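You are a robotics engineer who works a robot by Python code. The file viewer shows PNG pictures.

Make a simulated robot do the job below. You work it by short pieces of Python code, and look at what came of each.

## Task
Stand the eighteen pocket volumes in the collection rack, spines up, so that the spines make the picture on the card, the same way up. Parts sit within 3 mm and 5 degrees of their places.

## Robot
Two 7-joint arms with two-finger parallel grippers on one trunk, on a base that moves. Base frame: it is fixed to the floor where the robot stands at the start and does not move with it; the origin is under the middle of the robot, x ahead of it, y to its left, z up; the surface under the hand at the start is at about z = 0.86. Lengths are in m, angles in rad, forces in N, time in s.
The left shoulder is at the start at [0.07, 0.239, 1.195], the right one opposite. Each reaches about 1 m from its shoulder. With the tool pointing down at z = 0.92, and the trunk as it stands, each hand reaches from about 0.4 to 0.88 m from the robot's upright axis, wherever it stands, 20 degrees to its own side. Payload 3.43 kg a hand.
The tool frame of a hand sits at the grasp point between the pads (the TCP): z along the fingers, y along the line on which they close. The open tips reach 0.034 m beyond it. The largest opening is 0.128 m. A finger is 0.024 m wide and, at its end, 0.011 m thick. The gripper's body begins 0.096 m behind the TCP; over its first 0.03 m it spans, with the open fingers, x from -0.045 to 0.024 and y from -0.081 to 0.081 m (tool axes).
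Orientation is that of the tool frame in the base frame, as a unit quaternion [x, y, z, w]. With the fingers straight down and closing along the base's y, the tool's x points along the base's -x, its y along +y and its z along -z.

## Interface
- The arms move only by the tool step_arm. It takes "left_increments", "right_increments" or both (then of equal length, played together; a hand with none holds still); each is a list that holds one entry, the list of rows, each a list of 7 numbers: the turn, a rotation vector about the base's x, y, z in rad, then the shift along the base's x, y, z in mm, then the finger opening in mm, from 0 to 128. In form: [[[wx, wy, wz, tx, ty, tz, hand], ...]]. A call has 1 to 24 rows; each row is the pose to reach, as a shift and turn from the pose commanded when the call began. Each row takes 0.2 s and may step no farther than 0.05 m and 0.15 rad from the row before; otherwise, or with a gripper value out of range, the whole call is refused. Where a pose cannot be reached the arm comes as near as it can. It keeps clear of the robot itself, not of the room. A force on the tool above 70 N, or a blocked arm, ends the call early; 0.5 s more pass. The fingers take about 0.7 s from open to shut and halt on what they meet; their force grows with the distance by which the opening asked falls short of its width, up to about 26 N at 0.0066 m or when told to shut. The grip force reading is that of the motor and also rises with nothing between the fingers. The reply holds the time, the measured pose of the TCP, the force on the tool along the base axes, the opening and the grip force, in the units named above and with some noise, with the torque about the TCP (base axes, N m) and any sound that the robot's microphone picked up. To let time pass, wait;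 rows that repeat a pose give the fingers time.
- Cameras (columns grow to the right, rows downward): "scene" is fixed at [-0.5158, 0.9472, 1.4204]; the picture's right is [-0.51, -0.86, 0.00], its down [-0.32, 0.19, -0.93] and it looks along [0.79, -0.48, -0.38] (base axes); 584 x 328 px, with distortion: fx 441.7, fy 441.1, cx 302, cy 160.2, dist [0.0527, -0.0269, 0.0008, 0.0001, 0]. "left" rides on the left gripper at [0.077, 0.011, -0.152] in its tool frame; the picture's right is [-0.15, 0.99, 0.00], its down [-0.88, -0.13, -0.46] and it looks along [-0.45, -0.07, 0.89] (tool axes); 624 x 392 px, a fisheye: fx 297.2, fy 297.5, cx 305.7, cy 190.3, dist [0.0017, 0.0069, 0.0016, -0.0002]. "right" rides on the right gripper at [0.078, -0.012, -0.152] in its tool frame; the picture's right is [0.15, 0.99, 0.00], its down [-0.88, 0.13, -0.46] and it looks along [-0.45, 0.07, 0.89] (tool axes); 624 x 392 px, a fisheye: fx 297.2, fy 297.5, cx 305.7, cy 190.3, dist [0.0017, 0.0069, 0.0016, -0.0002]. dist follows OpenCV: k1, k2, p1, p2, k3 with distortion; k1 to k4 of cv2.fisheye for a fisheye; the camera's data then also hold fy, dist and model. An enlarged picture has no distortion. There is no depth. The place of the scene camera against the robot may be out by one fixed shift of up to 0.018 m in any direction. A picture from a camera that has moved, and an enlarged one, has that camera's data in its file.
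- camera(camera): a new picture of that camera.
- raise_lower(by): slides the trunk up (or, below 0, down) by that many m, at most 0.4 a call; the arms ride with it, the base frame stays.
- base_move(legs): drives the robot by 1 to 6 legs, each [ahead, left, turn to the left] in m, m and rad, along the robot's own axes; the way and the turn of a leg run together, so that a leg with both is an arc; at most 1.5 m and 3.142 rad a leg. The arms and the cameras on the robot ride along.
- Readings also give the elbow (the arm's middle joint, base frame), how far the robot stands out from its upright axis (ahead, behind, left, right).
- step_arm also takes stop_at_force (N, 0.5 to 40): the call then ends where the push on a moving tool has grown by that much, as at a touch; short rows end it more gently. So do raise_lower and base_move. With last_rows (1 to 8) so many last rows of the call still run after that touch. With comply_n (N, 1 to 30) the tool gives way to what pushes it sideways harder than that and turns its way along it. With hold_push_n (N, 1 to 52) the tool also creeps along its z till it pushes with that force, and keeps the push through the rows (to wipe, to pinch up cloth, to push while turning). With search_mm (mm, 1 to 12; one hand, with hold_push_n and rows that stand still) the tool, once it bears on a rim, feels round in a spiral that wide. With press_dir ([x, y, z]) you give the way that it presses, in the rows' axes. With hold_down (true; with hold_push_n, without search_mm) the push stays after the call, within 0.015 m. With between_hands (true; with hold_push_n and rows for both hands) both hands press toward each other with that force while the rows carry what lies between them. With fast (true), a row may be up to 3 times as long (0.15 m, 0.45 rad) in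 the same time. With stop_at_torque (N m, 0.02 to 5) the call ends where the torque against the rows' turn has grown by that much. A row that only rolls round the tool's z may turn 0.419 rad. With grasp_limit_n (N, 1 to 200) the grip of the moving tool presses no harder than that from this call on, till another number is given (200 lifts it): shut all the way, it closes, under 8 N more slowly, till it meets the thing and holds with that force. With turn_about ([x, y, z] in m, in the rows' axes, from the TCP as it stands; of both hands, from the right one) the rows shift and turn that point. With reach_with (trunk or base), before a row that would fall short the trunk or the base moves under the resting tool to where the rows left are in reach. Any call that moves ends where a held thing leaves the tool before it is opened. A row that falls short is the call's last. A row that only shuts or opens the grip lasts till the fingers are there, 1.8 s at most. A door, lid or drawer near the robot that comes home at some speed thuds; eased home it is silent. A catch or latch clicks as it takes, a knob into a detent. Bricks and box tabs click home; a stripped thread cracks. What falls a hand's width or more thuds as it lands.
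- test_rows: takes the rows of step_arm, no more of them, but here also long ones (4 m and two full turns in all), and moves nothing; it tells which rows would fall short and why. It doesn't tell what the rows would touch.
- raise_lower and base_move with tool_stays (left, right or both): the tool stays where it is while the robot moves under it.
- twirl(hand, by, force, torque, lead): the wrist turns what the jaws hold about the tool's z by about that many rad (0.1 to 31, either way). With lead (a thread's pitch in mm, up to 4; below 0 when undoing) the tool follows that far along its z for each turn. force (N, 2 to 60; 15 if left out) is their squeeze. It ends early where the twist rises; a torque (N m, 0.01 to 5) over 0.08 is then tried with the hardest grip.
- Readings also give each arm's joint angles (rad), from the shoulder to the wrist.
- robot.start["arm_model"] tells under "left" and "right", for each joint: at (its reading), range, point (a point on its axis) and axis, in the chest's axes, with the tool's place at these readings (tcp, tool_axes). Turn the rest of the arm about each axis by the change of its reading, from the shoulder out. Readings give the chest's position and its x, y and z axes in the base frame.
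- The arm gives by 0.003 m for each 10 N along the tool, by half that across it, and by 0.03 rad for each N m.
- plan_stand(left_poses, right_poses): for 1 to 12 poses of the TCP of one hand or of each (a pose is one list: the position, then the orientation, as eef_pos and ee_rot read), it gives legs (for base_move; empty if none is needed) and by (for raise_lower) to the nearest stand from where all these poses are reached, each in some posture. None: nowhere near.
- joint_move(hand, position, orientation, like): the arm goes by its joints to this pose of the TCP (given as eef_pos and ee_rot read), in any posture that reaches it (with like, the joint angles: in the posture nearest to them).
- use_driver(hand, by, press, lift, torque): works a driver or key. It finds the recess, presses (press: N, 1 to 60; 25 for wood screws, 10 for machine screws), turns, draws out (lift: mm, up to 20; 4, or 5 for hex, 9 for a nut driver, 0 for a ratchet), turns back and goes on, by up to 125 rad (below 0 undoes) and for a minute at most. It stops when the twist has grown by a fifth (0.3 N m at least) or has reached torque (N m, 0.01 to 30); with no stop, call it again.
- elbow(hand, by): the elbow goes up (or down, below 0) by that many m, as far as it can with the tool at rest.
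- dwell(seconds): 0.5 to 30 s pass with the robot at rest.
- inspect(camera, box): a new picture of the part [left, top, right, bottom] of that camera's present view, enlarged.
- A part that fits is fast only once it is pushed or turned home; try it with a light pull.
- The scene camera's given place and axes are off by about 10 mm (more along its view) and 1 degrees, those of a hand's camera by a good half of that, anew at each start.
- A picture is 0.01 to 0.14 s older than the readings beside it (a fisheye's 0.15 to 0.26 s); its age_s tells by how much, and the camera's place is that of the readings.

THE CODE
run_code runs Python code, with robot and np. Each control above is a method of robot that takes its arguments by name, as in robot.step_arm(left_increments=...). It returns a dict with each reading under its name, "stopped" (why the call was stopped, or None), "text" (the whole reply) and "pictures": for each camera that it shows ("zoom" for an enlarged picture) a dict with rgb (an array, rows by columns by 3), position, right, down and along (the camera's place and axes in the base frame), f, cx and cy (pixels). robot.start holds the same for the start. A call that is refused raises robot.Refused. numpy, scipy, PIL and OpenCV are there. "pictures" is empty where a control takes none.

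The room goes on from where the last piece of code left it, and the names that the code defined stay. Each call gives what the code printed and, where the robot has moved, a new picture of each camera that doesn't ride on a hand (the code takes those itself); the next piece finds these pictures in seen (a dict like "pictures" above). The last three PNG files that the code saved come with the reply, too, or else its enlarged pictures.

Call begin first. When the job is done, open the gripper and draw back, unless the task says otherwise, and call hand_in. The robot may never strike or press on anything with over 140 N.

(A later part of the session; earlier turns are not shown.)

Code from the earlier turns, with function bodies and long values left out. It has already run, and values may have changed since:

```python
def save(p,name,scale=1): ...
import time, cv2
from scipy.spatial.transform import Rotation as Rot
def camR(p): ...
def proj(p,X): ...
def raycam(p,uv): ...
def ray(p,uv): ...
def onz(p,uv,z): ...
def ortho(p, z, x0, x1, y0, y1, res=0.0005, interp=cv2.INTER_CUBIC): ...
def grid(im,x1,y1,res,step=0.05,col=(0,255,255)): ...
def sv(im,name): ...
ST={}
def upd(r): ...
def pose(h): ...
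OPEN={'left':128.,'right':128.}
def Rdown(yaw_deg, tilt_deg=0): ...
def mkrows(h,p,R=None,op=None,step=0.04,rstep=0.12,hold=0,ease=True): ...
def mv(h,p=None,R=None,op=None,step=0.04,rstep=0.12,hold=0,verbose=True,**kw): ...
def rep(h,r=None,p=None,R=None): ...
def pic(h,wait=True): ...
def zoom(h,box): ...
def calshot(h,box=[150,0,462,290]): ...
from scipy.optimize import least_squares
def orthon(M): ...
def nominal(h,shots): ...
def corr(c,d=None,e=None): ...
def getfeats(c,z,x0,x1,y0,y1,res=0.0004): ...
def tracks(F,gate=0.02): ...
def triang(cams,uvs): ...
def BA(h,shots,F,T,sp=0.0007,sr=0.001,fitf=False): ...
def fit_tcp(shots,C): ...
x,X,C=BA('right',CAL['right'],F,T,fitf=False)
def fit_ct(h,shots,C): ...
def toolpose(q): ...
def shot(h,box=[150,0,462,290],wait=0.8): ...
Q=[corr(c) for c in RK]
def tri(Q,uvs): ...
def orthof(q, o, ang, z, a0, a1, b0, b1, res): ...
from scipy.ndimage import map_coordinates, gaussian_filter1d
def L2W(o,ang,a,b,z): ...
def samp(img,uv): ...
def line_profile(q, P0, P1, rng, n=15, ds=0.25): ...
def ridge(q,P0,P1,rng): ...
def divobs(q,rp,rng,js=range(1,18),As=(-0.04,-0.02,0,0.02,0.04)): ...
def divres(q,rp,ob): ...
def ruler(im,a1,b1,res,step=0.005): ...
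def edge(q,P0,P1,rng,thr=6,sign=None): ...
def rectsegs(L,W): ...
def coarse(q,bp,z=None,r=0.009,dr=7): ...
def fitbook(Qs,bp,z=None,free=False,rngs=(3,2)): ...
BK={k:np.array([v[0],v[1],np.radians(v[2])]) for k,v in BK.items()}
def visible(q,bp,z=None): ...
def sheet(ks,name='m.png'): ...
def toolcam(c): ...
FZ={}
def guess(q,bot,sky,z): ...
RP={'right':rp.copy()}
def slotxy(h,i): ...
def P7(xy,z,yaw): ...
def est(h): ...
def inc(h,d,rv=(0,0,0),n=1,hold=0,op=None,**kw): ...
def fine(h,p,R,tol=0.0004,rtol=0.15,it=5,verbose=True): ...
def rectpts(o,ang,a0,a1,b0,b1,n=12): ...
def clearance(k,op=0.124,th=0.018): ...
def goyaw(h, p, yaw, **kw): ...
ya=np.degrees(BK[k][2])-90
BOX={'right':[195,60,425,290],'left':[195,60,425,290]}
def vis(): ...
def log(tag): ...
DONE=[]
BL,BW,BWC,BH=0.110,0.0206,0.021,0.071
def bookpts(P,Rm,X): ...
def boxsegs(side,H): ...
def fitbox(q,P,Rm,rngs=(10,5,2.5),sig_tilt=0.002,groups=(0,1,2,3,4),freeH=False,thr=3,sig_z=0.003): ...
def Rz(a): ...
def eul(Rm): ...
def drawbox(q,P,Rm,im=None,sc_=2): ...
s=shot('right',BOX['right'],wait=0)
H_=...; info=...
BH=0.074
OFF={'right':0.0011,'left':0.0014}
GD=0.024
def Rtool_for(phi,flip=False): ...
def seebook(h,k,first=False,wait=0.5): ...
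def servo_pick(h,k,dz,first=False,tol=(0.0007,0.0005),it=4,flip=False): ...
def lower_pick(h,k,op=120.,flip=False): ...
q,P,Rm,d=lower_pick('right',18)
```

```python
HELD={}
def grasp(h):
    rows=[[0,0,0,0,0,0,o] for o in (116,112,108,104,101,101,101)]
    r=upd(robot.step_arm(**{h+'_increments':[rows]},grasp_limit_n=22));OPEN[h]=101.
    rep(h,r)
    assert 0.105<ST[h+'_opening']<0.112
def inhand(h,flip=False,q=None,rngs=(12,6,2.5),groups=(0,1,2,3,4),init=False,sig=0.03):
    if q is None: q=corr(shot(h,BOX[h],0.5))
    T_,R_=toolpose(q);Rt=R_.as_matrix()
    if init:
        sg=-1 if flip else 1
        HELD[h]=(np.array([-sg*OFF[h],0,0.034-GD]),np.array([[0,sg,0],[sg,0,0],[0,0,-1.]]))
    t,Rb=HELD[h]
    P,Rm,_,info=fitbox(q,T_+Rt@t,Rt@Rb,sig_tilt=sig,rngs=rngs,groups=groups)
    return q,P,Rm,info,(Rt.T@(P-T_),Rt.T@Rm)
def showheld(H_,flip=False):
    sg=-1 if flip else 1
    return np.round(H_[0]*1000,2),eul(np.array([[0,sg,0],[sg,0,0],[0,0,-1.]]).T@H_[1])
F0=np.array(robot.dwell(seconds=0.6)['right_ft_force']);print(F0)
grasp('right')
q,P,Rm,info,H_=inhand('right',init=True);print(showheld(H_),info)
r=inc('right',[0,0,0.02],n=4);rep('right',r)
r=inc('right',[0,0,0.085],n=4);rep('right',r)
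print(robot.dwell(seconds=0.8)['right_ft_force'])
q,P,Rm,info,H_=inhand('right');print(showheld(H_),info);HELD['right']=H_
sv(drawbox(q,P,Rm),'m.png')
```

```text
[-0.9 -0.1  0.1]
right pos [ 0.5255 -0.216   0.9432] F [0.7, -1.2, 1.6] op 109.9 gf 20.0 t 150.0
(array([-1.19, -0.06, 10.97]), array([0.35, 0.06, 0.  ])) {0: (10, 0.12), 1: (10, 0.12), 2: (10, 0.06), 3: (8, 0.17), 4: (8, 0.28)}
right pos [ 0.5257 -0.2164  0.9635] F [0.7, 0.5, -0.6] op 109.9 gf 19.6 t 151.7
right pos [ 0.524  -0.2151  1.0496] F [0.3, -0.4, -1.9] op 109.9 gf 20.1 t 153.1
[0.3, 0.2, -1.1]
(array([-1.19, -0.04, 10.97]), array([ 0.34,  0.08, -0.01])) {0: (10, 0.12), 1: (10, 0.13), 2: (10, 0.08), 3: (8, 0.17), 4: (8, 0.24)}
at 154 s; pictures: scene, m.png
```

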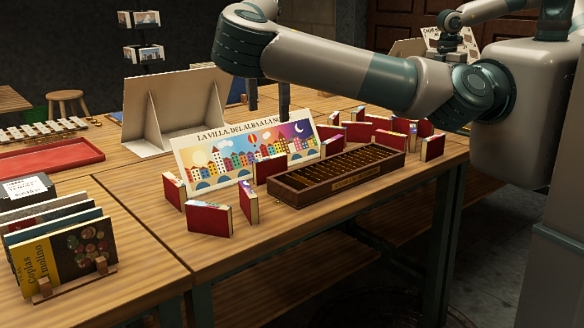

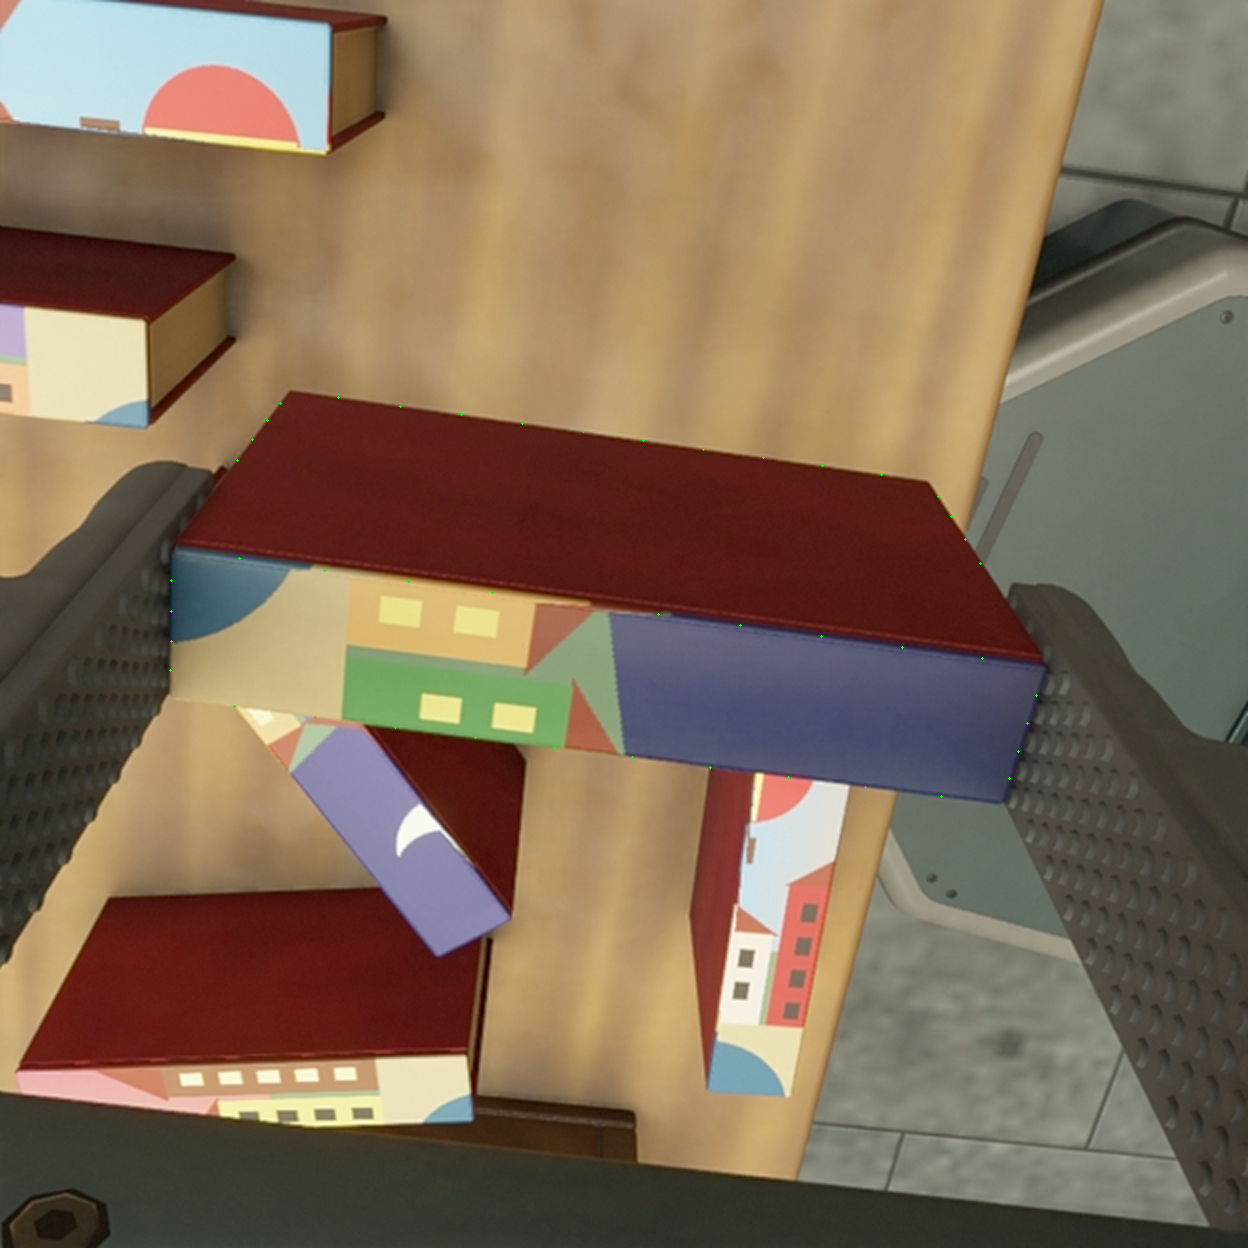

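```python
PITCH=0.02335;DLEN=0.112
def divend(q,rp,j,sg,rng=0.005):
    b=(9-j)*rp[3];a=sg*(DLEN/2+np.arange(-rng-0.002,rng,0.00005))
    uv=proj(q,L2W(rp,rp[2],a[:,None],b+np.linspace(-0.0003,0.0003,3)[None],rp[4]))
    if uv.min()<1 or uv.max()>622: return None
    if 'f32' not in q: q['f32']=q['rgb'].astype(np.float32)
    pr=samp(q['f32'],uv).mean(1);g=gaussian_filter1d(pr[:,0]+pr[:,1],3)
    top=np.median(g[:40])
    if top<250: return None
    k=np.argmax(g<top*0.6)
    if k<30 : return None
    return proj(q,L2W(rp,rp[2],a[k],b,rp[4]))
def fitrack(q,rp0,js,rngs=(14,4)):
    rp=rp0.copy();rp[3]=PITCH
    for rng in rngs:
        ob=divobs(q,rp,rng,js)
        if len(ob)<10: raise RuntimeError('few dividers %d'%len(ob))
        r0=rp.copy();u=np.array([np.cos(rp[2]),np.sin(rp[2])]);v=np.array([-u[1],u[0]])
        def mk(x): return np.r_[r0[:2]+v*x[0],r0[2]+x[1],PITCH,r0[4]+x[2]]
        s=least_squares(lambda x:np.r_[divres(q,mk(x),ob),0.2*(r0[4]+x[2]-rp0[4])/0.003],np.zeros(3),x_scale=1e-3,loss='soft_l1',f_scale=0.3);rp=mk(s.x)
    E={1:[],-1:[]}
    for j in {o[0] for o in ob}:
        for sg in(1,-1):
            e=divend(q,rp,j,sg)
            if e is not None: E[sg].append((onz(q,e,rp[4])[0][:2]-rp[:2])@np.array([np.cos(rp[2]),np.sin(rp[2])]))
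    if not E[1] or not E[-1]: raise RuntimeError('no divider ends')
    e1,e0=np.median(E[1]),np.median(E[-1]);rp[:2]+=(e1+e0)/2*np.array([np.cos(rp[2]),np.sin(rp[2])])
    return rp,dict(n=len(ob),res=round(float(np.median(abs(s.fun))),2),len=round((e1-e0)*1000,2),ne=(len(E[1]),len(E[-1])),z=round(rp[4],4),ang=round(np.degrees(rp[2]),2))
PBOX={'right':[185,5,435,255],'left':[175,5,425,255]}
def placeview(h,i,wait=0.5,js=None,refit=True,flip=False):
    q=corr(shot(h,PBOX[h],wait))
    js=range(max(1,i-7),i-1) if js is None else js
    rp,ri=fitrack(q,RP[h],js);RP[h]=0.5*RP[h]+0.5*rp
    T_,R_=toolpose(q);Rt=R_.as_matrix();t,Rb=HELD[h];P,Rm=T_+Rt@t,Rt@Rb
    slip=None
    if refit:
        _,P2,R2,info,H2=inhand(h,q=q,rngs=(3,2),groups=(0,1,3),sig=0.0005)
        slip=np.round((H2[0]-t)*1000,2)
    Rr=Rz(rp[2]);S0=L2W(rp,rp[2],0,(9.5-i)*PITCH,rp[4])
    e=Rr.T@(P+Rm@[0,0,-BH]-S0);er=Rot.from_matrix(Rr.T@Rm).as_rotvec()
    return dict(q=q,rp=rp,ri=ri,P=P,Rm=Rm,e=e,er=er,Rr=Rr,T=T_,slip=slip)
def pv(v,tag=''): print(' ',tag,'e(a,b,z)',np.round(v['e']*1000,2),'rot',np.round(np.degrees(v['er']),2),'slip',v['slip'],v['ri'])
def drawplace(v,name='m.png'):
    q=v['q'];im=drawbox(q,v['P'],v['Rm']);rp=v['rp']
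    for j in range(0,19):
        for u in proj(q,L2W(rp,rp[2],np.linspace(-DLEN/2,DLEN/2,7),(9-j)*PITCH,rp[4])): cv2.circle(im,(int(round(u[0]*2+.5)),int(round(u[1]*2+.5))),2,(255,0,255),-1)
    sv(im,name)
h='right';i=18
goyaw(h,np.r_[slotxy(h,i),1.055],np.degrees(RP[h][2])-90)
mv(h,np.r_[slotxy(h,i),1.010],Rdown(np.degrees(RP[h][2])-90))
v=placeview(h,i);pv(v);drawplace(v)
```

```text
right pos [0.5037 0.0404 1.0573] err [-0.  -0.   2.3] rerr [-0.06 -0.25 -0.04] F [-0.1, 0.0, -0.9] op 109.9 gf 19.5 t 161.1
right pos [0.5042 0.0423 1.0091] err [ 0.5  1.9 -0.9] rerr [0.06 0.25 0.44] F [-0.7, -0.4, -1.1] op 109.9 gf 19.9 t 162.2
   e(a,b,z) [ 0.45 -0.15 17.32] rot [0.46 0.46 0.47] slip [0.23 0.05 0.05] {'n': 22, 'res': 0.02, 'len': np.float64(111.47), 'ne': (5, 4), 'z': np.float64(0.907), 'ang': np.float64(10.25)}
at 163 s; pictures: scene, m.png
```

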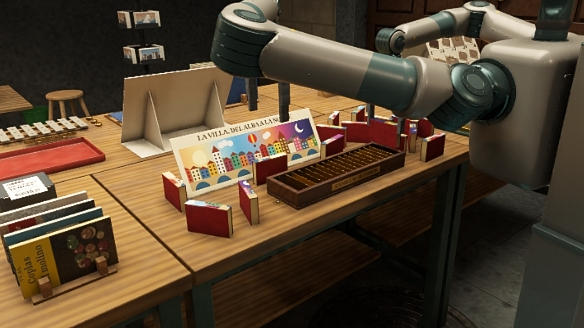

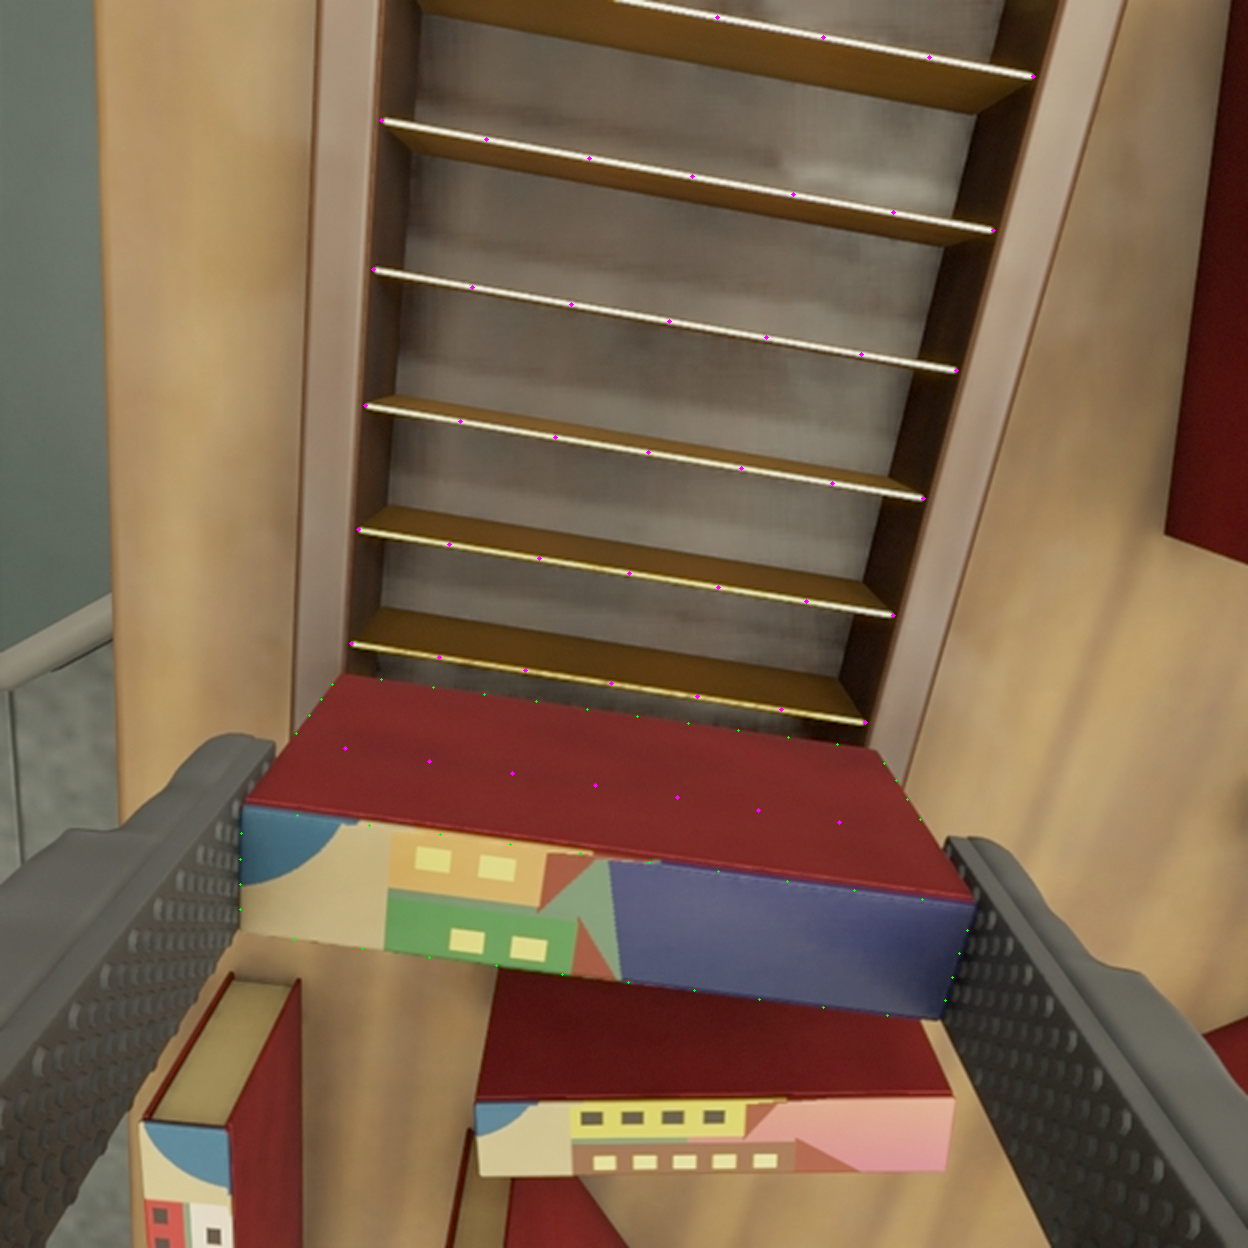

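```python
EB=-0.0002
def align(h,i,hz,it=8,tola=0.00045,tolb=0.0004,v=None,**kw):
    for n in range(it+1):
        if v is None or n>0: v=placeview(h,i,**kw)
        pv(v,'align')
        e=v['e']-[0,EB,hz];er=v['er']
        ok=abs(e[0])<tola and abs(e[1])+0.055*abs(er[2])*0.7<tolb+0.0001 and abs(e[2])<0.0015 and np.degrees(abs(er[:2])).max()<0.45
        if ok or n==it: return v,ok
        assert np.linalg.norm(e)<0.025 and np.linalg.norm(er)<0.06
        g=np.where(abs(e)>0.0015,1,0.6);gr=np.where(abs(er)>np.radians(0.4),0.9,0.6)
        rv=-v['Rr']@(er*gr);B=v['P']+v['Rm']@[0,0,-BH]
        d=-v['Rr']@(e*g)-np.cross(rv,B-v['T'])
        r=inc(h,d,rv,n=max(2,int(np.linalg.norm(d)/0.004)+1),hold=1,stop_at_force=4)
        if r['stopped']: rep(h,r);return placeview(h,i,**kw),False
v,ok=align('right',18,0.0065,v=v)
print(ok)
if ok:
    r=inc('right',[0,0,-0.012],n=8,stop_at_force=3);rep('right',r)
    v=placeview('right',18);pv(v,'after');print(ST['right_ft_force'],ST['right_ft_torque'])
drawplace(v)
```

```text
align e(a,b,z) [ 0.45 -0.15 17.32] rot [0.46 0.46 0.47] slip [0.23 0.05 0.05] {'n': 22, 'res': 0.02, 'len': np.float64(111.47), 'ne': (5, 4), 'z': np.float64(0.907), 'ang': np.float64(10.25)}
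  align e(a,b,z) [-0.79 -1.94  8.  ] rot [ 0.11  0.13 -0.03] slip [ 0.18  0.08 -0.  ] {'n': 21, 'res': 0.03, 'len': np.float64(111.45), 'ne': (5, 4), 'z': np.float64(0.9058), 'ang': np.float64(10.21)}
  align e(a,b,z) [-0.61 -0.32  4.92] rot [-0.29 -0.18 -0.05] slip [0.27 0.09 0.07] {'n': 21, 'res': 0.02, 'len': np.float64(111.43), 'ne': (5, 4), 'z': np.float64(0.9069), 'ang': np.float64(10.36)}
  align e(a,b,z) [ 0.48 -0.16  6.11] rot [-0.28 -0.24 -0.05] slip [0.26 0.08 0.08] {'n': 21, 'res': 0.03, 'len': np.float64(111.45), 'ne': (5, 4), 'z': np.float64(0.9061), 'ang': np.float64(10.32)}
  align e(a,b,z) [ 0.33 -0.13  6.84] rot [ 0.39 -0.02 -0.03] slip [0.19 0.06 0.03] {'n': 21, 'res': 0.02, 'len': np.float64(111.48), 'ne': (5, 4), 'z': np.float64(0.9062), 'ang': np.float64(10.33)}
True
right pos [0.5029 0.0408 0.987 ] F [0.5, 0.2, -1.4] op 109.9 gf 19.7 t 170.2
  after e(a,b,z) [-1.04 -0.52 -4.83] rot [ 0.43 -0.13 -0.03] slip [0.3  0.06 0.16] {'n': 21, 'res': 0.03, 'len': np.float64(111.45), 'ne': (5, 4), 'z': np.float64(0.9072), 'ang': np.float64(10.38)}
[0.2, 0.1, -0.9] [-0.01, -0.01, 0.0]
at 171 s; pictures: scene, m.png
```

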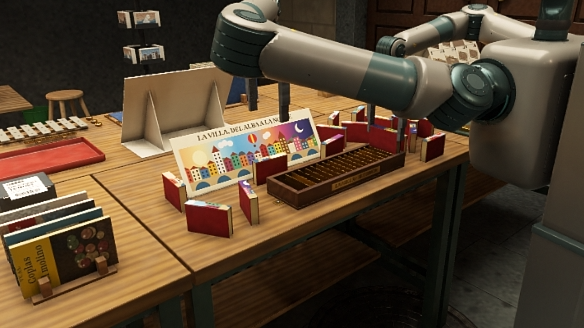

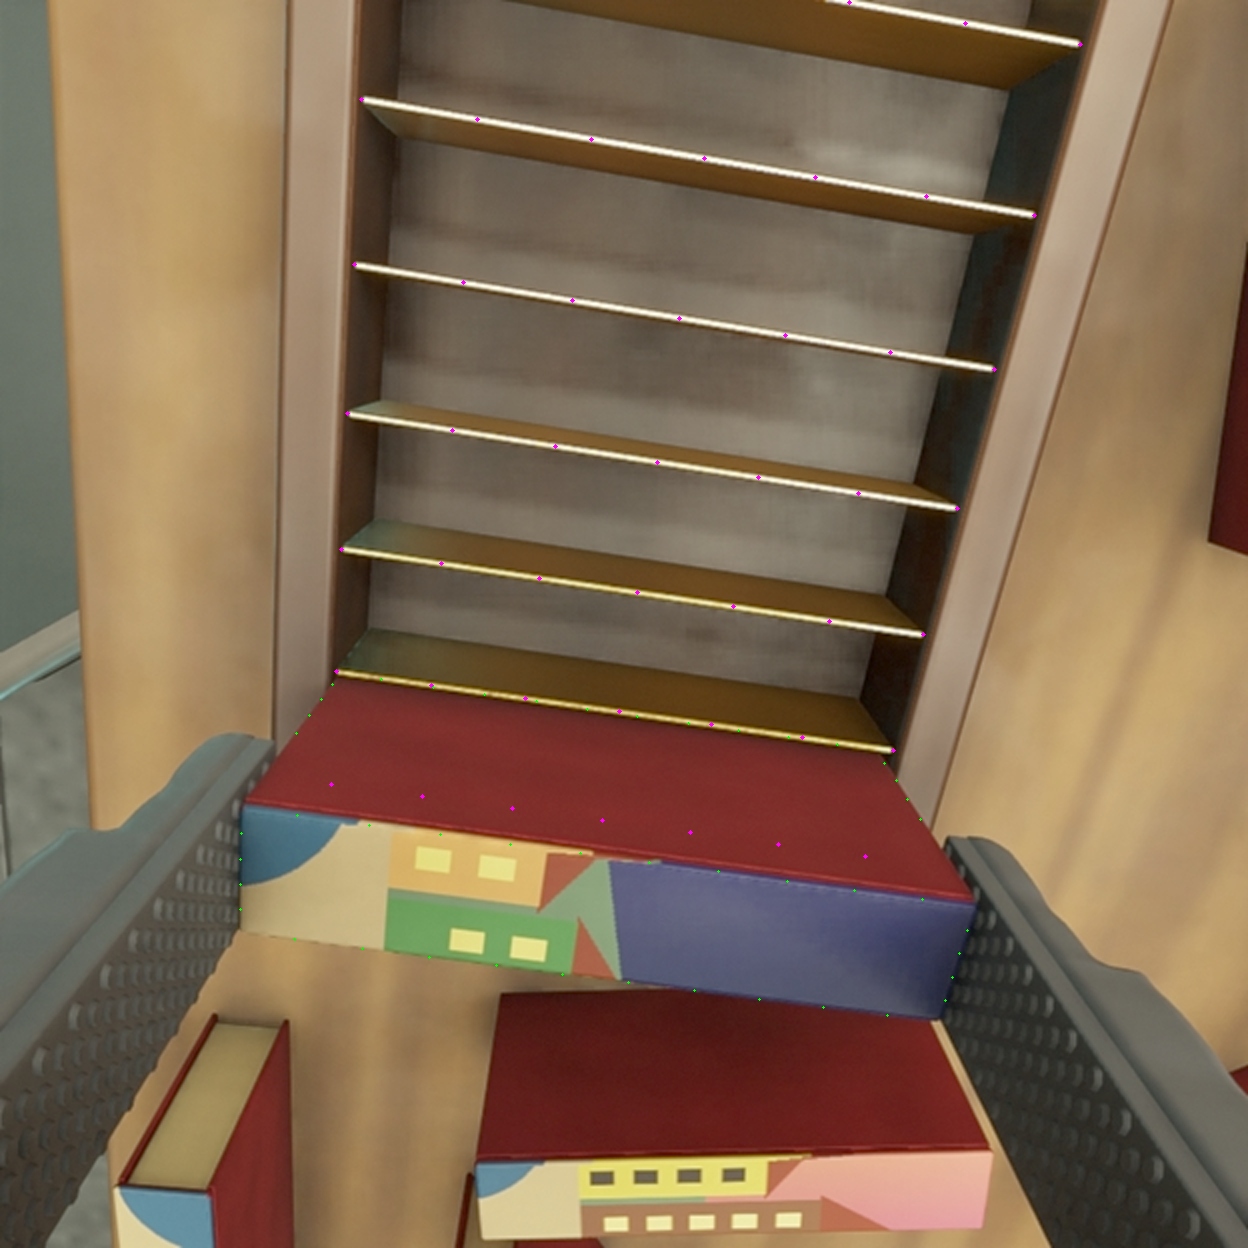

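```python
def down(h,v,dz,n,F=4,g=0.5):
    e=v['e']-[0,EB,0]
    d=v['Rr']@np.r_[-g*e[:2],dz]
    r=inc(h,d,n=n,stop_at_force=F);rep(h,r);return r
r=down('right',v,-0.022,8);v=placeview('right',18);pv(v)
if not r['stopped']:
    r=down('right',v,-0.016,16,F=3);print(r['text']);v=placeview('right',18);pv(v);print(ST['right_ft_force'],ST['right_ft_torque'])
drawplace(v)
```

```text
right pos [0.5031 0.0424 0.965 ] F [-0.8, -0.6, -0.6] op 109.9 gf 19.7 t 172.7
   e(a,b,z) [ -0.39  -0.24 -26.53] rot [ 0.05 -0.01 -0.02] slip [0.22 0.08 0.13] {'n': 20, 'res': 0.02, 'len': np.float64(111.37), 'ne': (4, 4), 'z': np.float64(0.9052), 'ang': np.float64(10.33)}
right pos [0.5044 0.0419 0.9523] F [-1.1, -1.3, -0.9] op 109.9 gf 19.9 t 176.8 STOPPED stopped in row 15 (right hand): the force on the tool changed by as much as was asked; the commanded pose now lies on the row's line, as far along as the tool got
time: 176.8
left_eef_pos: [0.4985, 0.4526, 1.1176]
left_ee_rot: [0.643, 0.765, -0.002, 0.002]
left_ft_force: [0.2, -0.5, 0.2]
left_ft_torque: [0.02, 0.0, -0.01]
left_opening: 0.1279
left_grip_force: 0.0
left_joint angles: [-0.764, 1.943, 1.004, 1.911, 1.892, -1.663, -0.75]
left_elbow: [0.2083, 0.6269, 1.3114]
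right_eef_pos: [0.5044, 0.0419, 0.9523]
right_ee_rot: [0.64, 0.768, 0.001, 0.001]
right_ft_force: [-1.1, -1.3, -0.9]
right_ft_torque: [0.03, -0.01, 0.01]
right_opening: 0.1099
right_grip_force: 19.9
right_joint angles: [1.74, 0.194, -1.782, 1.869, -1.468, 1.353, -0.103]
right_elbow: [0.4925, -0.2939, 1.2585]
right joints allow a turn about the tool's z of: [3.142, -2.793]
trunk travel left (down, up): [-0.675, 0.265]
robot x, y, heading: [0.0017, 0.0017, 0.002]
stands out: [0.58, 0.299, 0.712, 0.354]
chest position: [0.0042, 0.0023, 1.1947]
chest axes: [[1.0, 0.0, -0.0037], [0.0, 1.0, -0.0018], [0.0037, 0.0018, 1.0]]
stopped in row 15 (right hand): the force on the tool changed by as much as was asked; the commanded pose now lies on the row's line, as far along as the tool got
   e(a,b,z) [  0.37  -0.16 -39.37] rot [ 0.26  0.02 -0.02] slip [0.23 0.08 0.08] {'n': 20, 'res': 0.02, 'len': np.float64(111.37), 'ne': (4, 4), 'z': np.float64(0.9061), 'ang': np.float64(10.34)}
[-0.2, -0.2, -1.2] [0.04, -0.04, -0.01]
at 177 s; pictures: scene, m.png
```

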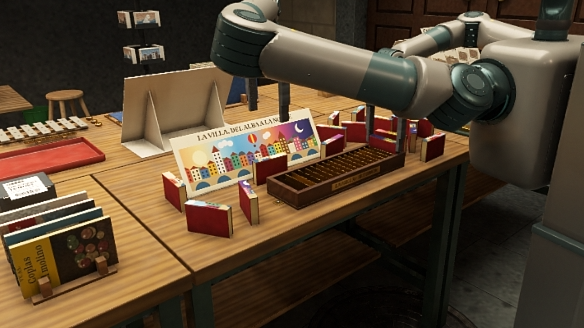

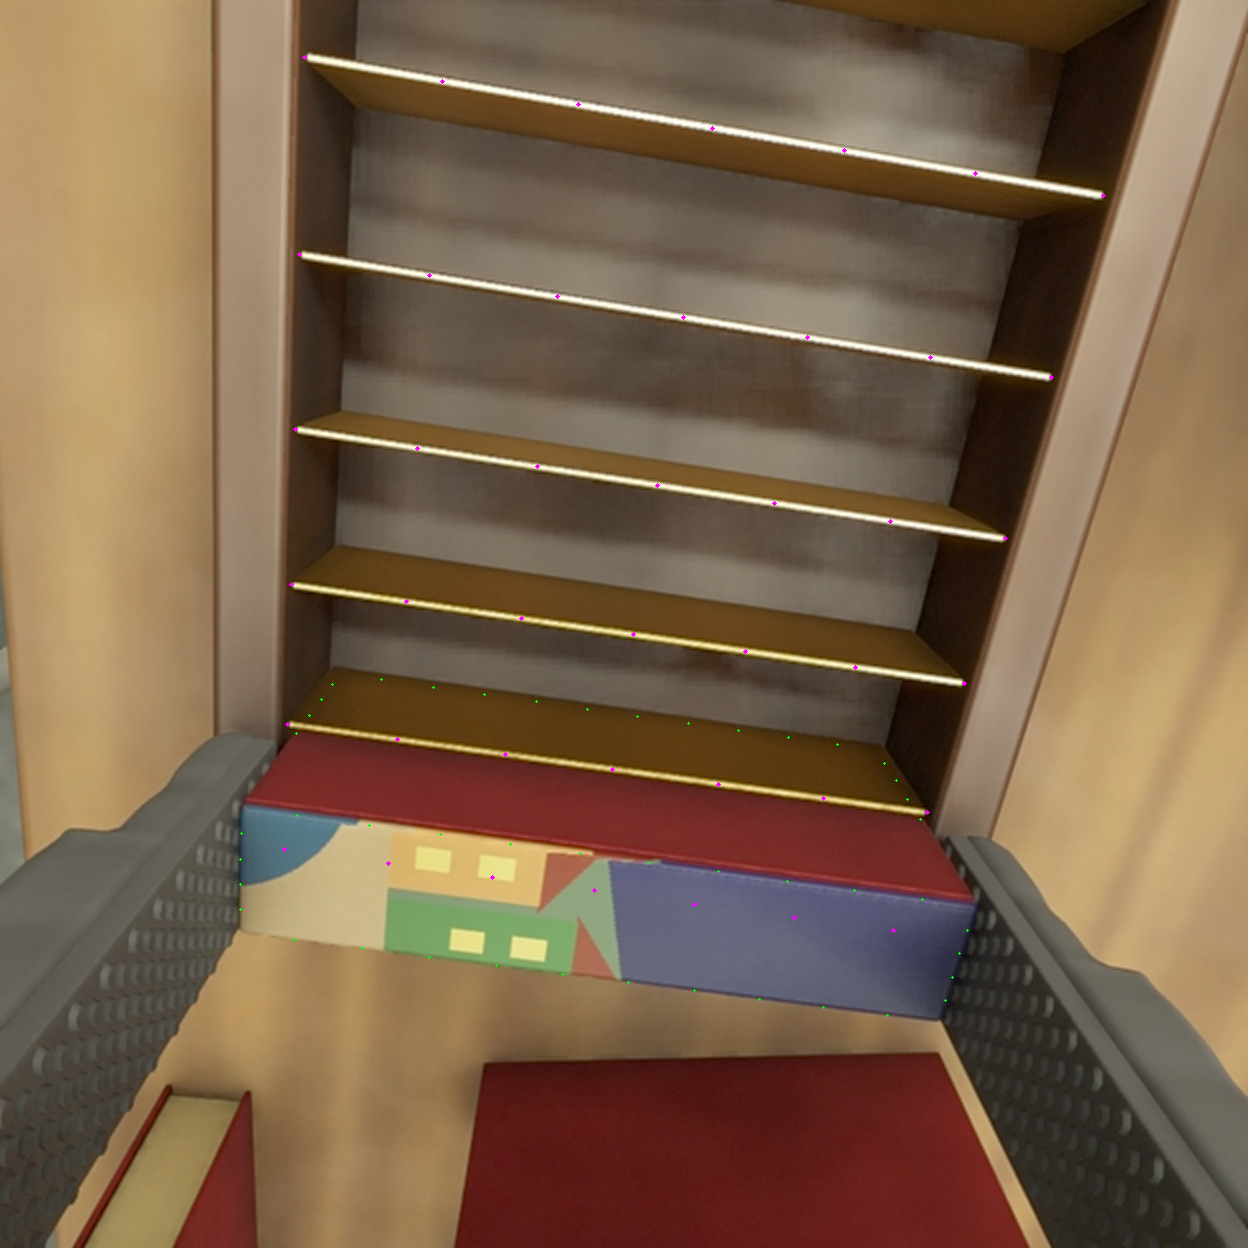

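```python
def release(h,i):
    rows=[[0,0,0,0,0,0,o] for o in (107,111,115,120,120,120)]
    r=upd(robot.step_arm(**{h+'_increments':[rows]}));OPEN[h]=120.
    r=inc(h,[0,0,0.036],n=7,stop_at_force=4);rep(h,r)
    if r['stopped']: raise RuntimeError('touch on the way up')
    DONE.append(i)
def check(h,i,js=None):
    q=corr(shot(h,PBOX[h],0.5));js=range(max(1,i-7),i) if js is None else js
    rp,ri=fitrack(q,RP[h],js);S0=L2W(rp,rp[2],0,(9.5-i)*PITCH,rp[4]+0.034)
    P,Rm,_,info=fitbox(q,S0,Rz(rp[2]),rngs=(7,4,2.5),sig_tilt=0.0005,groups=(0,1,3))
    print('  seated',i,np.round(Rz(rp[2]).T@(P-S0)*1000,2),eul(Rz(rp[2]).T@Rm),info)
    drawplace(dict(q=q,P=P,Rm=Rm,rp=rp))
release('right',18);check('right',18)
```

```text
right pos [0.5039 0.0419 0.9885] F [-0.5, 0.2, -1.8] op 119.6 gf 0.0 t 181.1
  seated 18 [0.7  0.75 3.28] [ 0.    0.   -0.34] {0: (10, 0.23), 1: (10, 0.23), 3: (8, 0.09)}
at 182 s; pictures: scene, m.png
```

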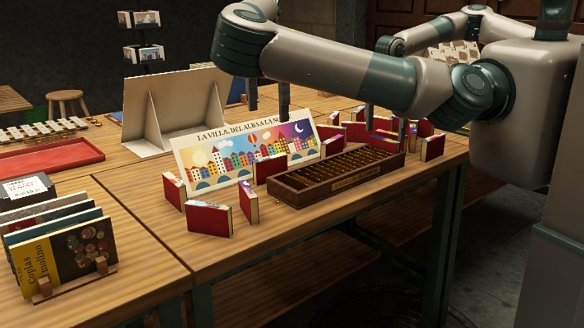

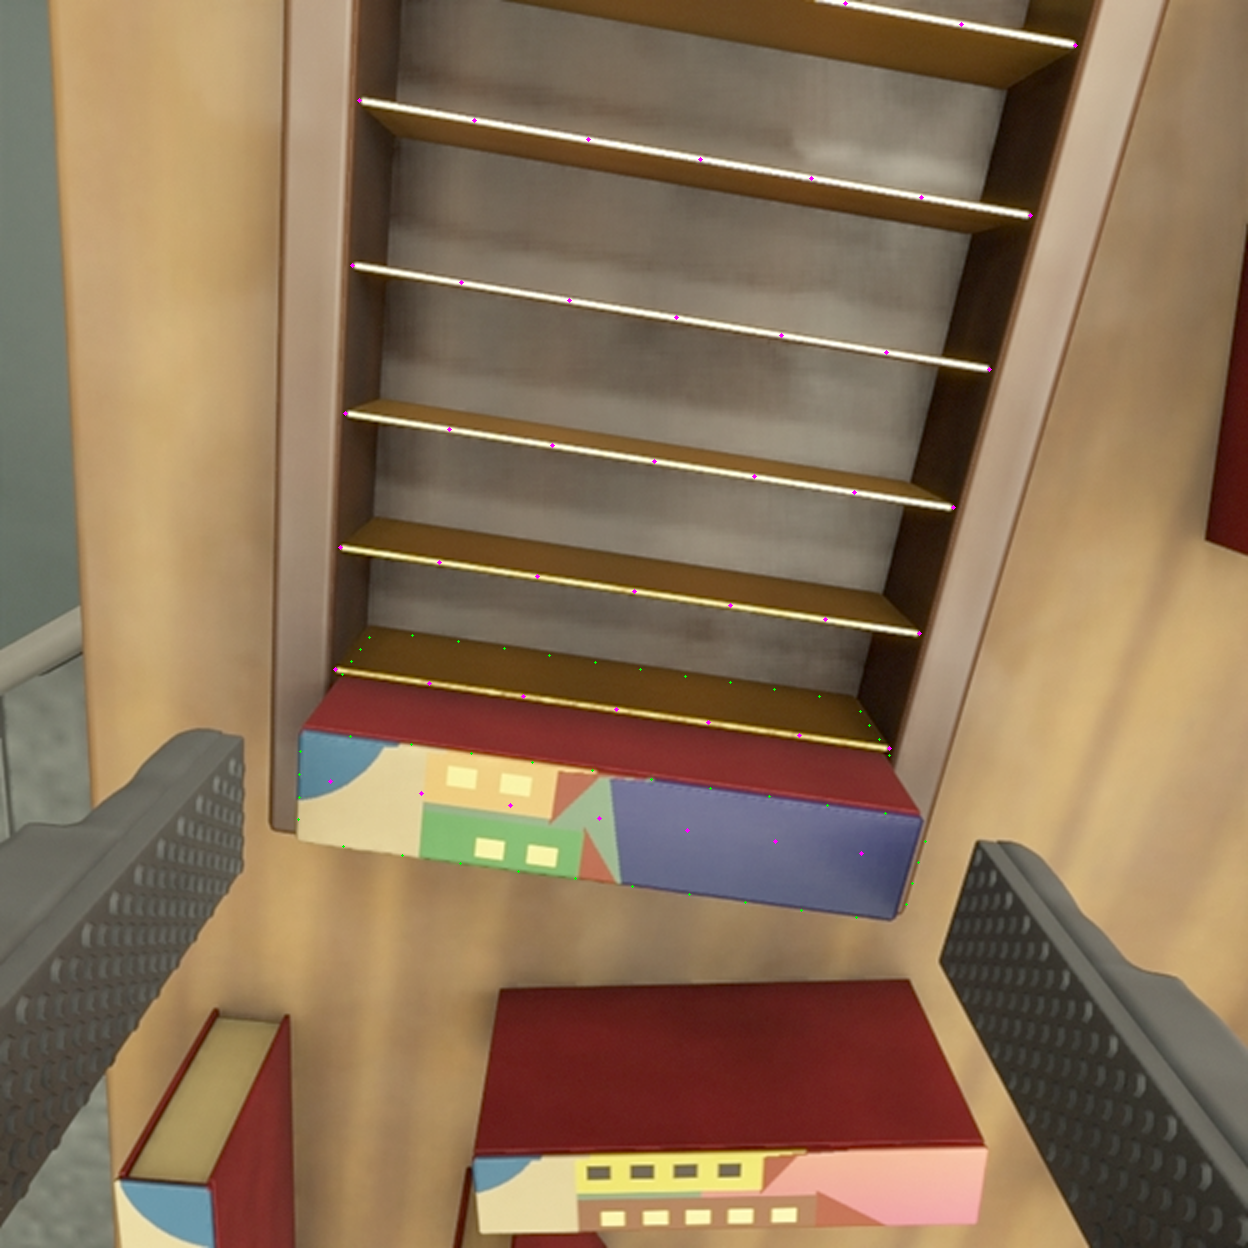

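```python
def check(h,i,js=None,name='m.png'):
    q=corr(shot(h,PBOX[h],0.5));js=range(max(1,i-7),i) if js is None else js
    rp,ri=fitrack(q,RP[h],js);S0=L2W(rp,rp[2],0,(9.5-i)*PITCH,rp[4]+0.034)
    P,Rm,_,info=fitbox(q,S0,Rz(rp[2]),rngs=(4,2.5),sig_tilt=0.0005,groups=(0,3))
    print('  seated',i,np.round(Rz(rp[2]).T@(P-S0)*1000,2),eul(Rz(rp[2]).T@Rm),info)
    save(q,name,1.5)
check('right',18)
def servo_pick(h,k,dz,first=False,tol=(0.001,0.0006),it=4,flip=False):
    for n in range(it+1):
        q,P,Rm,phi,info=seebook(h,k,first and n==0)
        T_,R_=toolpose(q)
        tgt=P+Rz(phi)@[0,OFF[h],0]+[0,0,0.034-GD+dz]
        d=tgt-T_;rv=(Rtool_for(phi,flip)*R_.inv()).as_rotvec();dl=Rz(phi).T@d
        print('  servo',k,np.round(dl*1000,2),np.round(np.degrees(rv),2),info if n==0 and first else '')
        good=all(info.get(g,(0,9))[0]>=5 and info[g][1]<1.0 for g in(0,2,3))
        if not good: sv(drawbox(q,P,Rm),'bad.png');raise RuntimeError('poor fit %s'%info)
        if abs(dl[0])<tol[0] and abs(dl[1])<tol[1] and abs(dl[2])<0.0015 and np.degrees(abs(rv)).max()<0.45: break
        if n==it: break
        assert np.linalg.norm(d)<0.025 and np.linalg.norm(rv)<0.08
        d=Rz(phi)@(dl*np.where(abs(dl)>0.0018,1,0.6));rv=rv*np.where(abs(rv)>0.009,1,0.6)
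        r=inc(h,d,rv,n=max(2,int(np.linalg.norm(d)/0.004)+1),hold=1,stop_at_force=4)
        if r['stopped']: rep(h,r);raise RuntimeError('touch in servo')
    return q,P,Rm,d
def lower_pick(h,k,op=120.,flip=False):
    if abs(OPEN[h]-op)>0.5: inc(h,[0,0,0],n=2,op=op)
    q,P,Rm,d=servo_pick(h,k,0.034,first=True,tol=(0.0012,0.0012),flip=flip)
    r=inc(h,[0,0,-0.034]+d*0.6,n=7,stop_at_force=3)
    if r['stopped']: rep(h,r);raise RuntimeError('touch on the way down')
    return servo_pick(h,k,0.0,it=4,flip=flip)
ZT=1.055
def up(h,z=None):
    z=ZT if z is None else z
    p=pose(h)[0];dz=z-p[2]
    if dz>0.004: 
        r=inc(h,[0,0,dz],n=int(dz/0.03)+1)
        if r['stopped']: rep(h,r);raise RuntimeError('stopped going up')
def reach_ok(h,p,R,tol=0.008):
    q,Rq=pose(h)
    if np.linalg.norm(q-p)>tol or (Rq*R.inv()).magnitude()>0.03: raise RuntimeError('fell short %s'%np.round((q-p)*1000,1))
def hover_pick(h,k,ya,zt=None):
    zt=ZT if zt is None else zt
    assert abs((ya-np.degrees(BK[k][2])+90+180)%360-180)<3
    up(h,zt)
    goyaw(h,np.r_[BK[k][:2],zt],ya);reach_ok(h,np.r_[BK[k][:2],zt],Rdown(ya))
    mv(h,np.r_[BK[k][:2],0.982],Rdown(ya),op=120.,step=0.025);reach_ok(h,np.r_[BK[k][:2],0.982],Rdown(ya))
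    print('  joints',ST[h+'_joint angles'])
def lift(h,k,zt=None):
    grasp(h)
    r=inc(h,[0,0,0.012],n=3,stop_at_force=6)
    if r['stopped']: rep(h,r);raise RuntimeError('lift')
    q,P,Rm,info,H_=inhand(h,init=True);print('  held',showheld(H_),info);HELD[h]=H_
    sv(cv2.resize(drawbox(q,P,Rm),None,fx=0.6,fy=0.6,interpolation=cv2.INTER_AREA),'held.png')
    if not all(info.get(g,(0,9))[0]>=5 and info[g][1]<0.8 for g in(0,2,3)): raise RuntimeError('poor in-hand fit')
    up(h,zt)
def hover_place(h,i,zt=None):
    zt=ZT if zt is None else zt
    ya=np.degrees(RP[h][2])-90;xy=slotxy(h,i)+0.004*np.array([-np.sin(RP[h][2]),np.cos(RP[h][2])])
    goyaw(h,np.r_[xy,zt],ya);reach_ok(h,np.r_[xy,zt],Rdown(ya))
    if zt>ZT+0.01: mv(h,np.r_[xy,ZT],Rdown(ya),step=0.025)
    print('  joints',ST[h+'_joint angles'])
def insert(h,i,tries=4,**kw):
    v=placeview(h,i,**kw);pv(v,'high')
    # come down 3 mm to the free side of the neighbour
    e=v['e']-[0,0.003,0.010];assert np.linalg.norm(e[:2])<0.012
    rv=-v['Rr']@v['er'];d=-v['Rr']@e-np.cross(rv,v['P']+v['Rm']@[0,0,-BH]-v['T'])
    if np.linalg.norm(d[:2])>0.002 or np.linalg.norm(rv)>0.01:
        inc(h,d*[1,1,0],rv,n=2);rv=np.zeros(3);d=d*[0,0,1]
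    r=inc(h,d,rv,n=max(2,int(abs(d[2])/0.005)+1),stop_at_force=3)
    if r['stopped']: rep(h,r);raise RuntimeError('touch on approach')
    for t in range(tries):
        v,ok=align(h,i,0.0062,**kw)
        if not ok: print('  not aligned')
        r=down(h,v,-0.006-v['e'][2],8,F=3)
        v=placeview(h,i,**kw);pv(v,'entry')
        if v['e'][2]<-0.003: break
        inc(h,[0,0,0.0062-v['e'][2]],n=2)
    else: drawplace(v);raise RuntimeError('no entry')
    return seat(h,i,v,**kw)
def seat(h,i,v,**kw):
    for t in range(5):
        if v['e'][2]>-0.028: r=down(h,v,-0.034-v['e'][2],8,F=4)
        else: r=down(h,v,-0.043-v['e'][2],9,F=3)
        v=placeview(h,i,**kw);pv(v,'deep')
        if v['e'][2]<-0.0378 and (r['stopped'] or v['e'][2]<-0.0392): return v
        if r['stopped'] and t>=2: break
    drawplace(v);raise RuntimeError('not seated')
def pv(v,tag=''): print(' ',tag,'e',np.round(v['e']*1000,2),'rot',np.round(np.degrees(v['er']),2),'slip',v['slip'],'n',v['ri']['n'],v['ri']['res'],v['ri']['len'])
hover_pick('right',17,np.degrees(BK[17][2])-90)
q,P,Rm,d=lower_pick('right',17)
sv(drawbox(q,P,Rm),'m.png')
```

```text
seated 18 [ 0.22 -0.08  1.05] [-0.    0.   -0.38] {0: (10, 0.19), 3: (8, 0.06)}
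right pos [ 0.5539 -0.1323  1.0546] err [-2.7  0.4 -0.4] rerr [0.22 0.35 0.36] F [-0.8, -0.3, -0.4] op 119.6 gf 0.2 t 187.7
right pos [ 0.5584 -0.1329  0.9813] err [ 1.8 -0.2 -0.7] rerr [-0.26  0.01 -0.26] F [-0.7, 0.0, 1.2] op 119.6 gf 0.0 t 188.9
  joints [1.634, 0.595, -1.576, 1.923, -1.515, 1.583, -2.662]
  servo 17 [ 2.15  0.38 -2.83] [ 0.12 -0.02  0.09] {0: (10, 0.22), 1: (10, 0.1), 2: (10, 0.1), 3: (8, 0.25), 4: (8, 0.36)}
  servo 17 [-0.76 -1.08 -0.46] [ 0.23 -0.06  0.1 ] 
  servo 17 [-1.33  0.12 -1.49] [ 0.3  -0.06  0.21] 
  servo 17 [ 0.72 -0.13 -1.26] [-0.16  0.11  0.19]
at 195 s; pictures: scene, m.png
```

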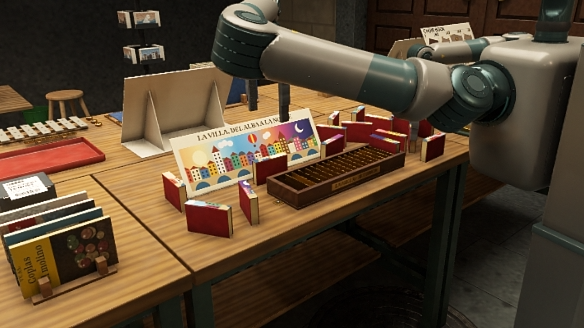

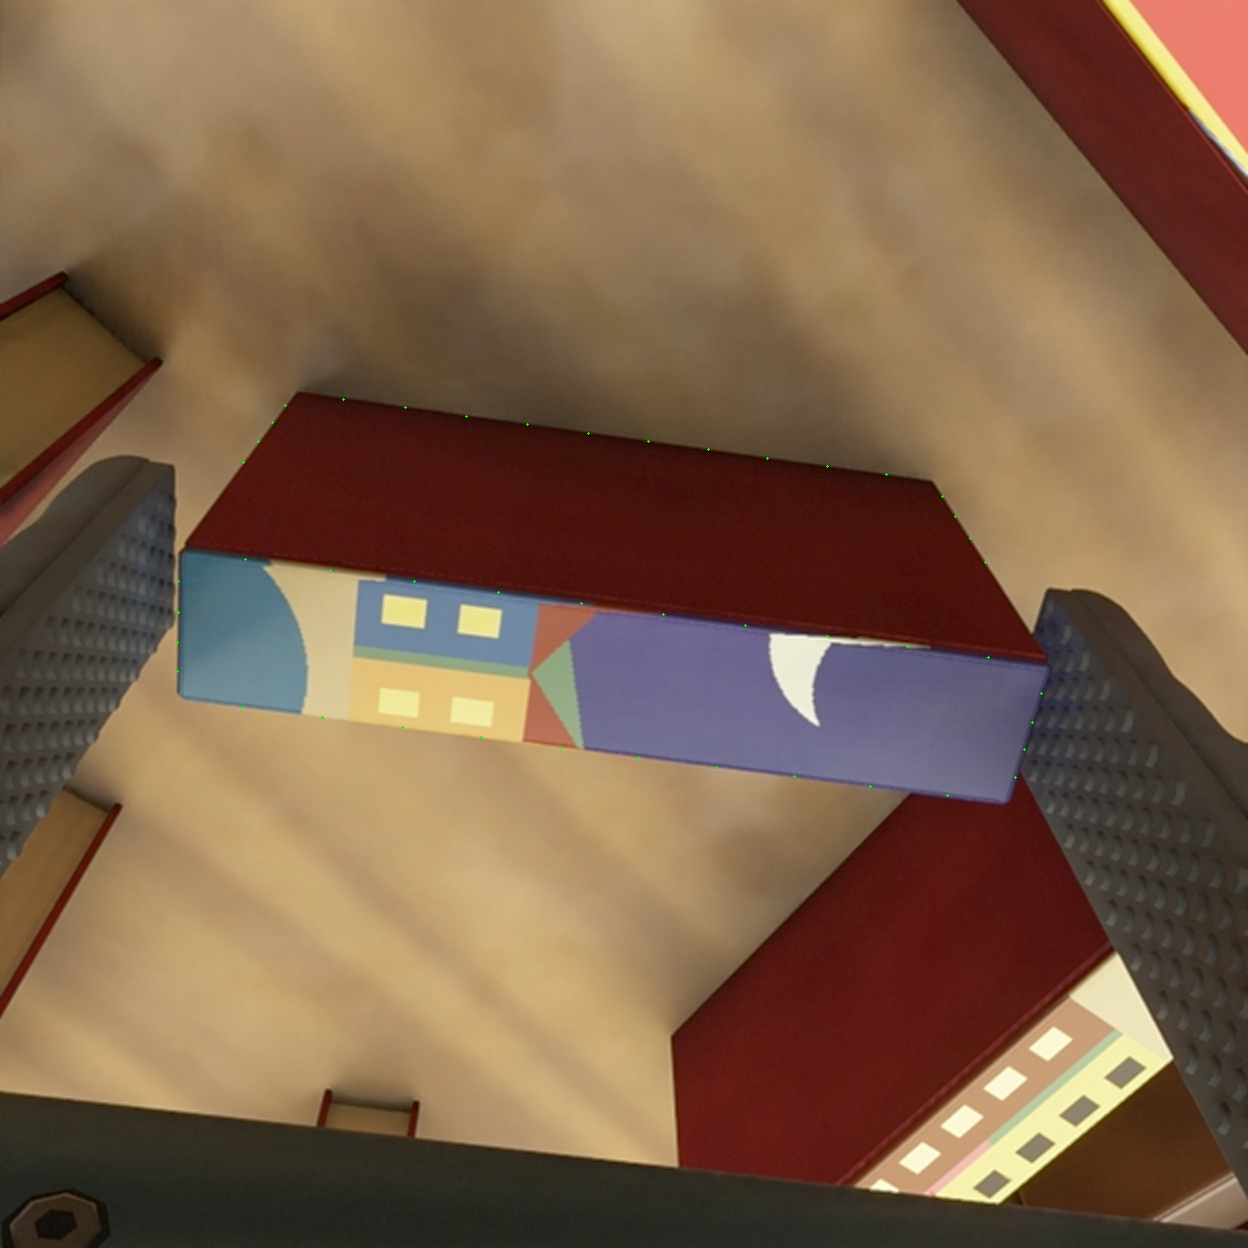

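```python
lift('right',17);hover_place('right',17);v=insert('right',17);drawplace(v)
```

```text
right pos [ 0.557  -0.1317  0.9451] F [-0.7, -0.2, 2.8] op 109.3 gf 20.3 t 196.4
  held (array([-1.39,  0.11, 12.13]), array([ 0.5 , -0.01,  0.06])) {0: (10, 0.13), 1: (10, 0.15), 2: (7, 0.12), 3: (8, 0.04), 4: (8, 0.14)}
right pos [0.5004 0.0678 1.0561] err [1.7 1.7 1.1] rerr [0.07 0.09 0.21] F [-0.8, 0.1, -1.7] op 109.3 gf 20.7 t 203.9
  joints [1.874, 0.152, -1.653, 1.796, -1.288, 1.468, -0.138]
  high e [ 0.65  3.79 63.36] rot [ 0.65 -0.04  0.36] slip [ 0.17 -0.01  0.08] n 25 0.02 111.5
  align e [-1.77  2.38 10.82] rot [-0.1   0.09 -0.15] slip [ 0.1  -0.03  0.1 ] n 23 0.03 111.4
  align e [0.89 0.07 6.62] rot [-0.23  0.1  -0.13] slip [ 0.14 -0.01  0.05] n 21 0.02 111.42
  align e [ 0.03 -0.03  6.15] rot [-0.09  0.12 -0.14] slip [ 0.16 -0.01  0.03] n 21 0.03 111.5
right pos [0.5012 0.0653 0.9847] F [0.1, -0.9, -1.2] op 109.3 gf 20.4 t 213.1
  entry e [ 0.25 -0.06 -6.63] rot [-0.18  0.11 -0.13] slip [ 0.21 -0.01  0.12] n 20 0.03 111.42
right pos [0.4991 0.0654 0.9598] F [0.1, -0.3, -1.6] op 109.3 gf 20.6 t 215.6
  deep e [ -0.24  -0.43 -32.91] rot [-0.19  0.07 -0.14] slip [ 0.38 -0.    0.22] n 20 0.03 111.42
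right pos [0.5015 0.0647 0.9532] F [-0.5, -0.8, -0.4] op 109.3 gf 20.3 t 218.0 STOPPED stopped in row 7 (right hand): the force on the tool changed by as much as was asked; the commanded pose now lies on the row's line, as far along as the tool got
  deep e [  0.3   -1.05 -38.9 ] rot [-0.27  0.05 -0.16] slip [0.06 0.   0.06] n 20 0.02 111.37
at 219 s; pictures: scene, held.png, m.png
```

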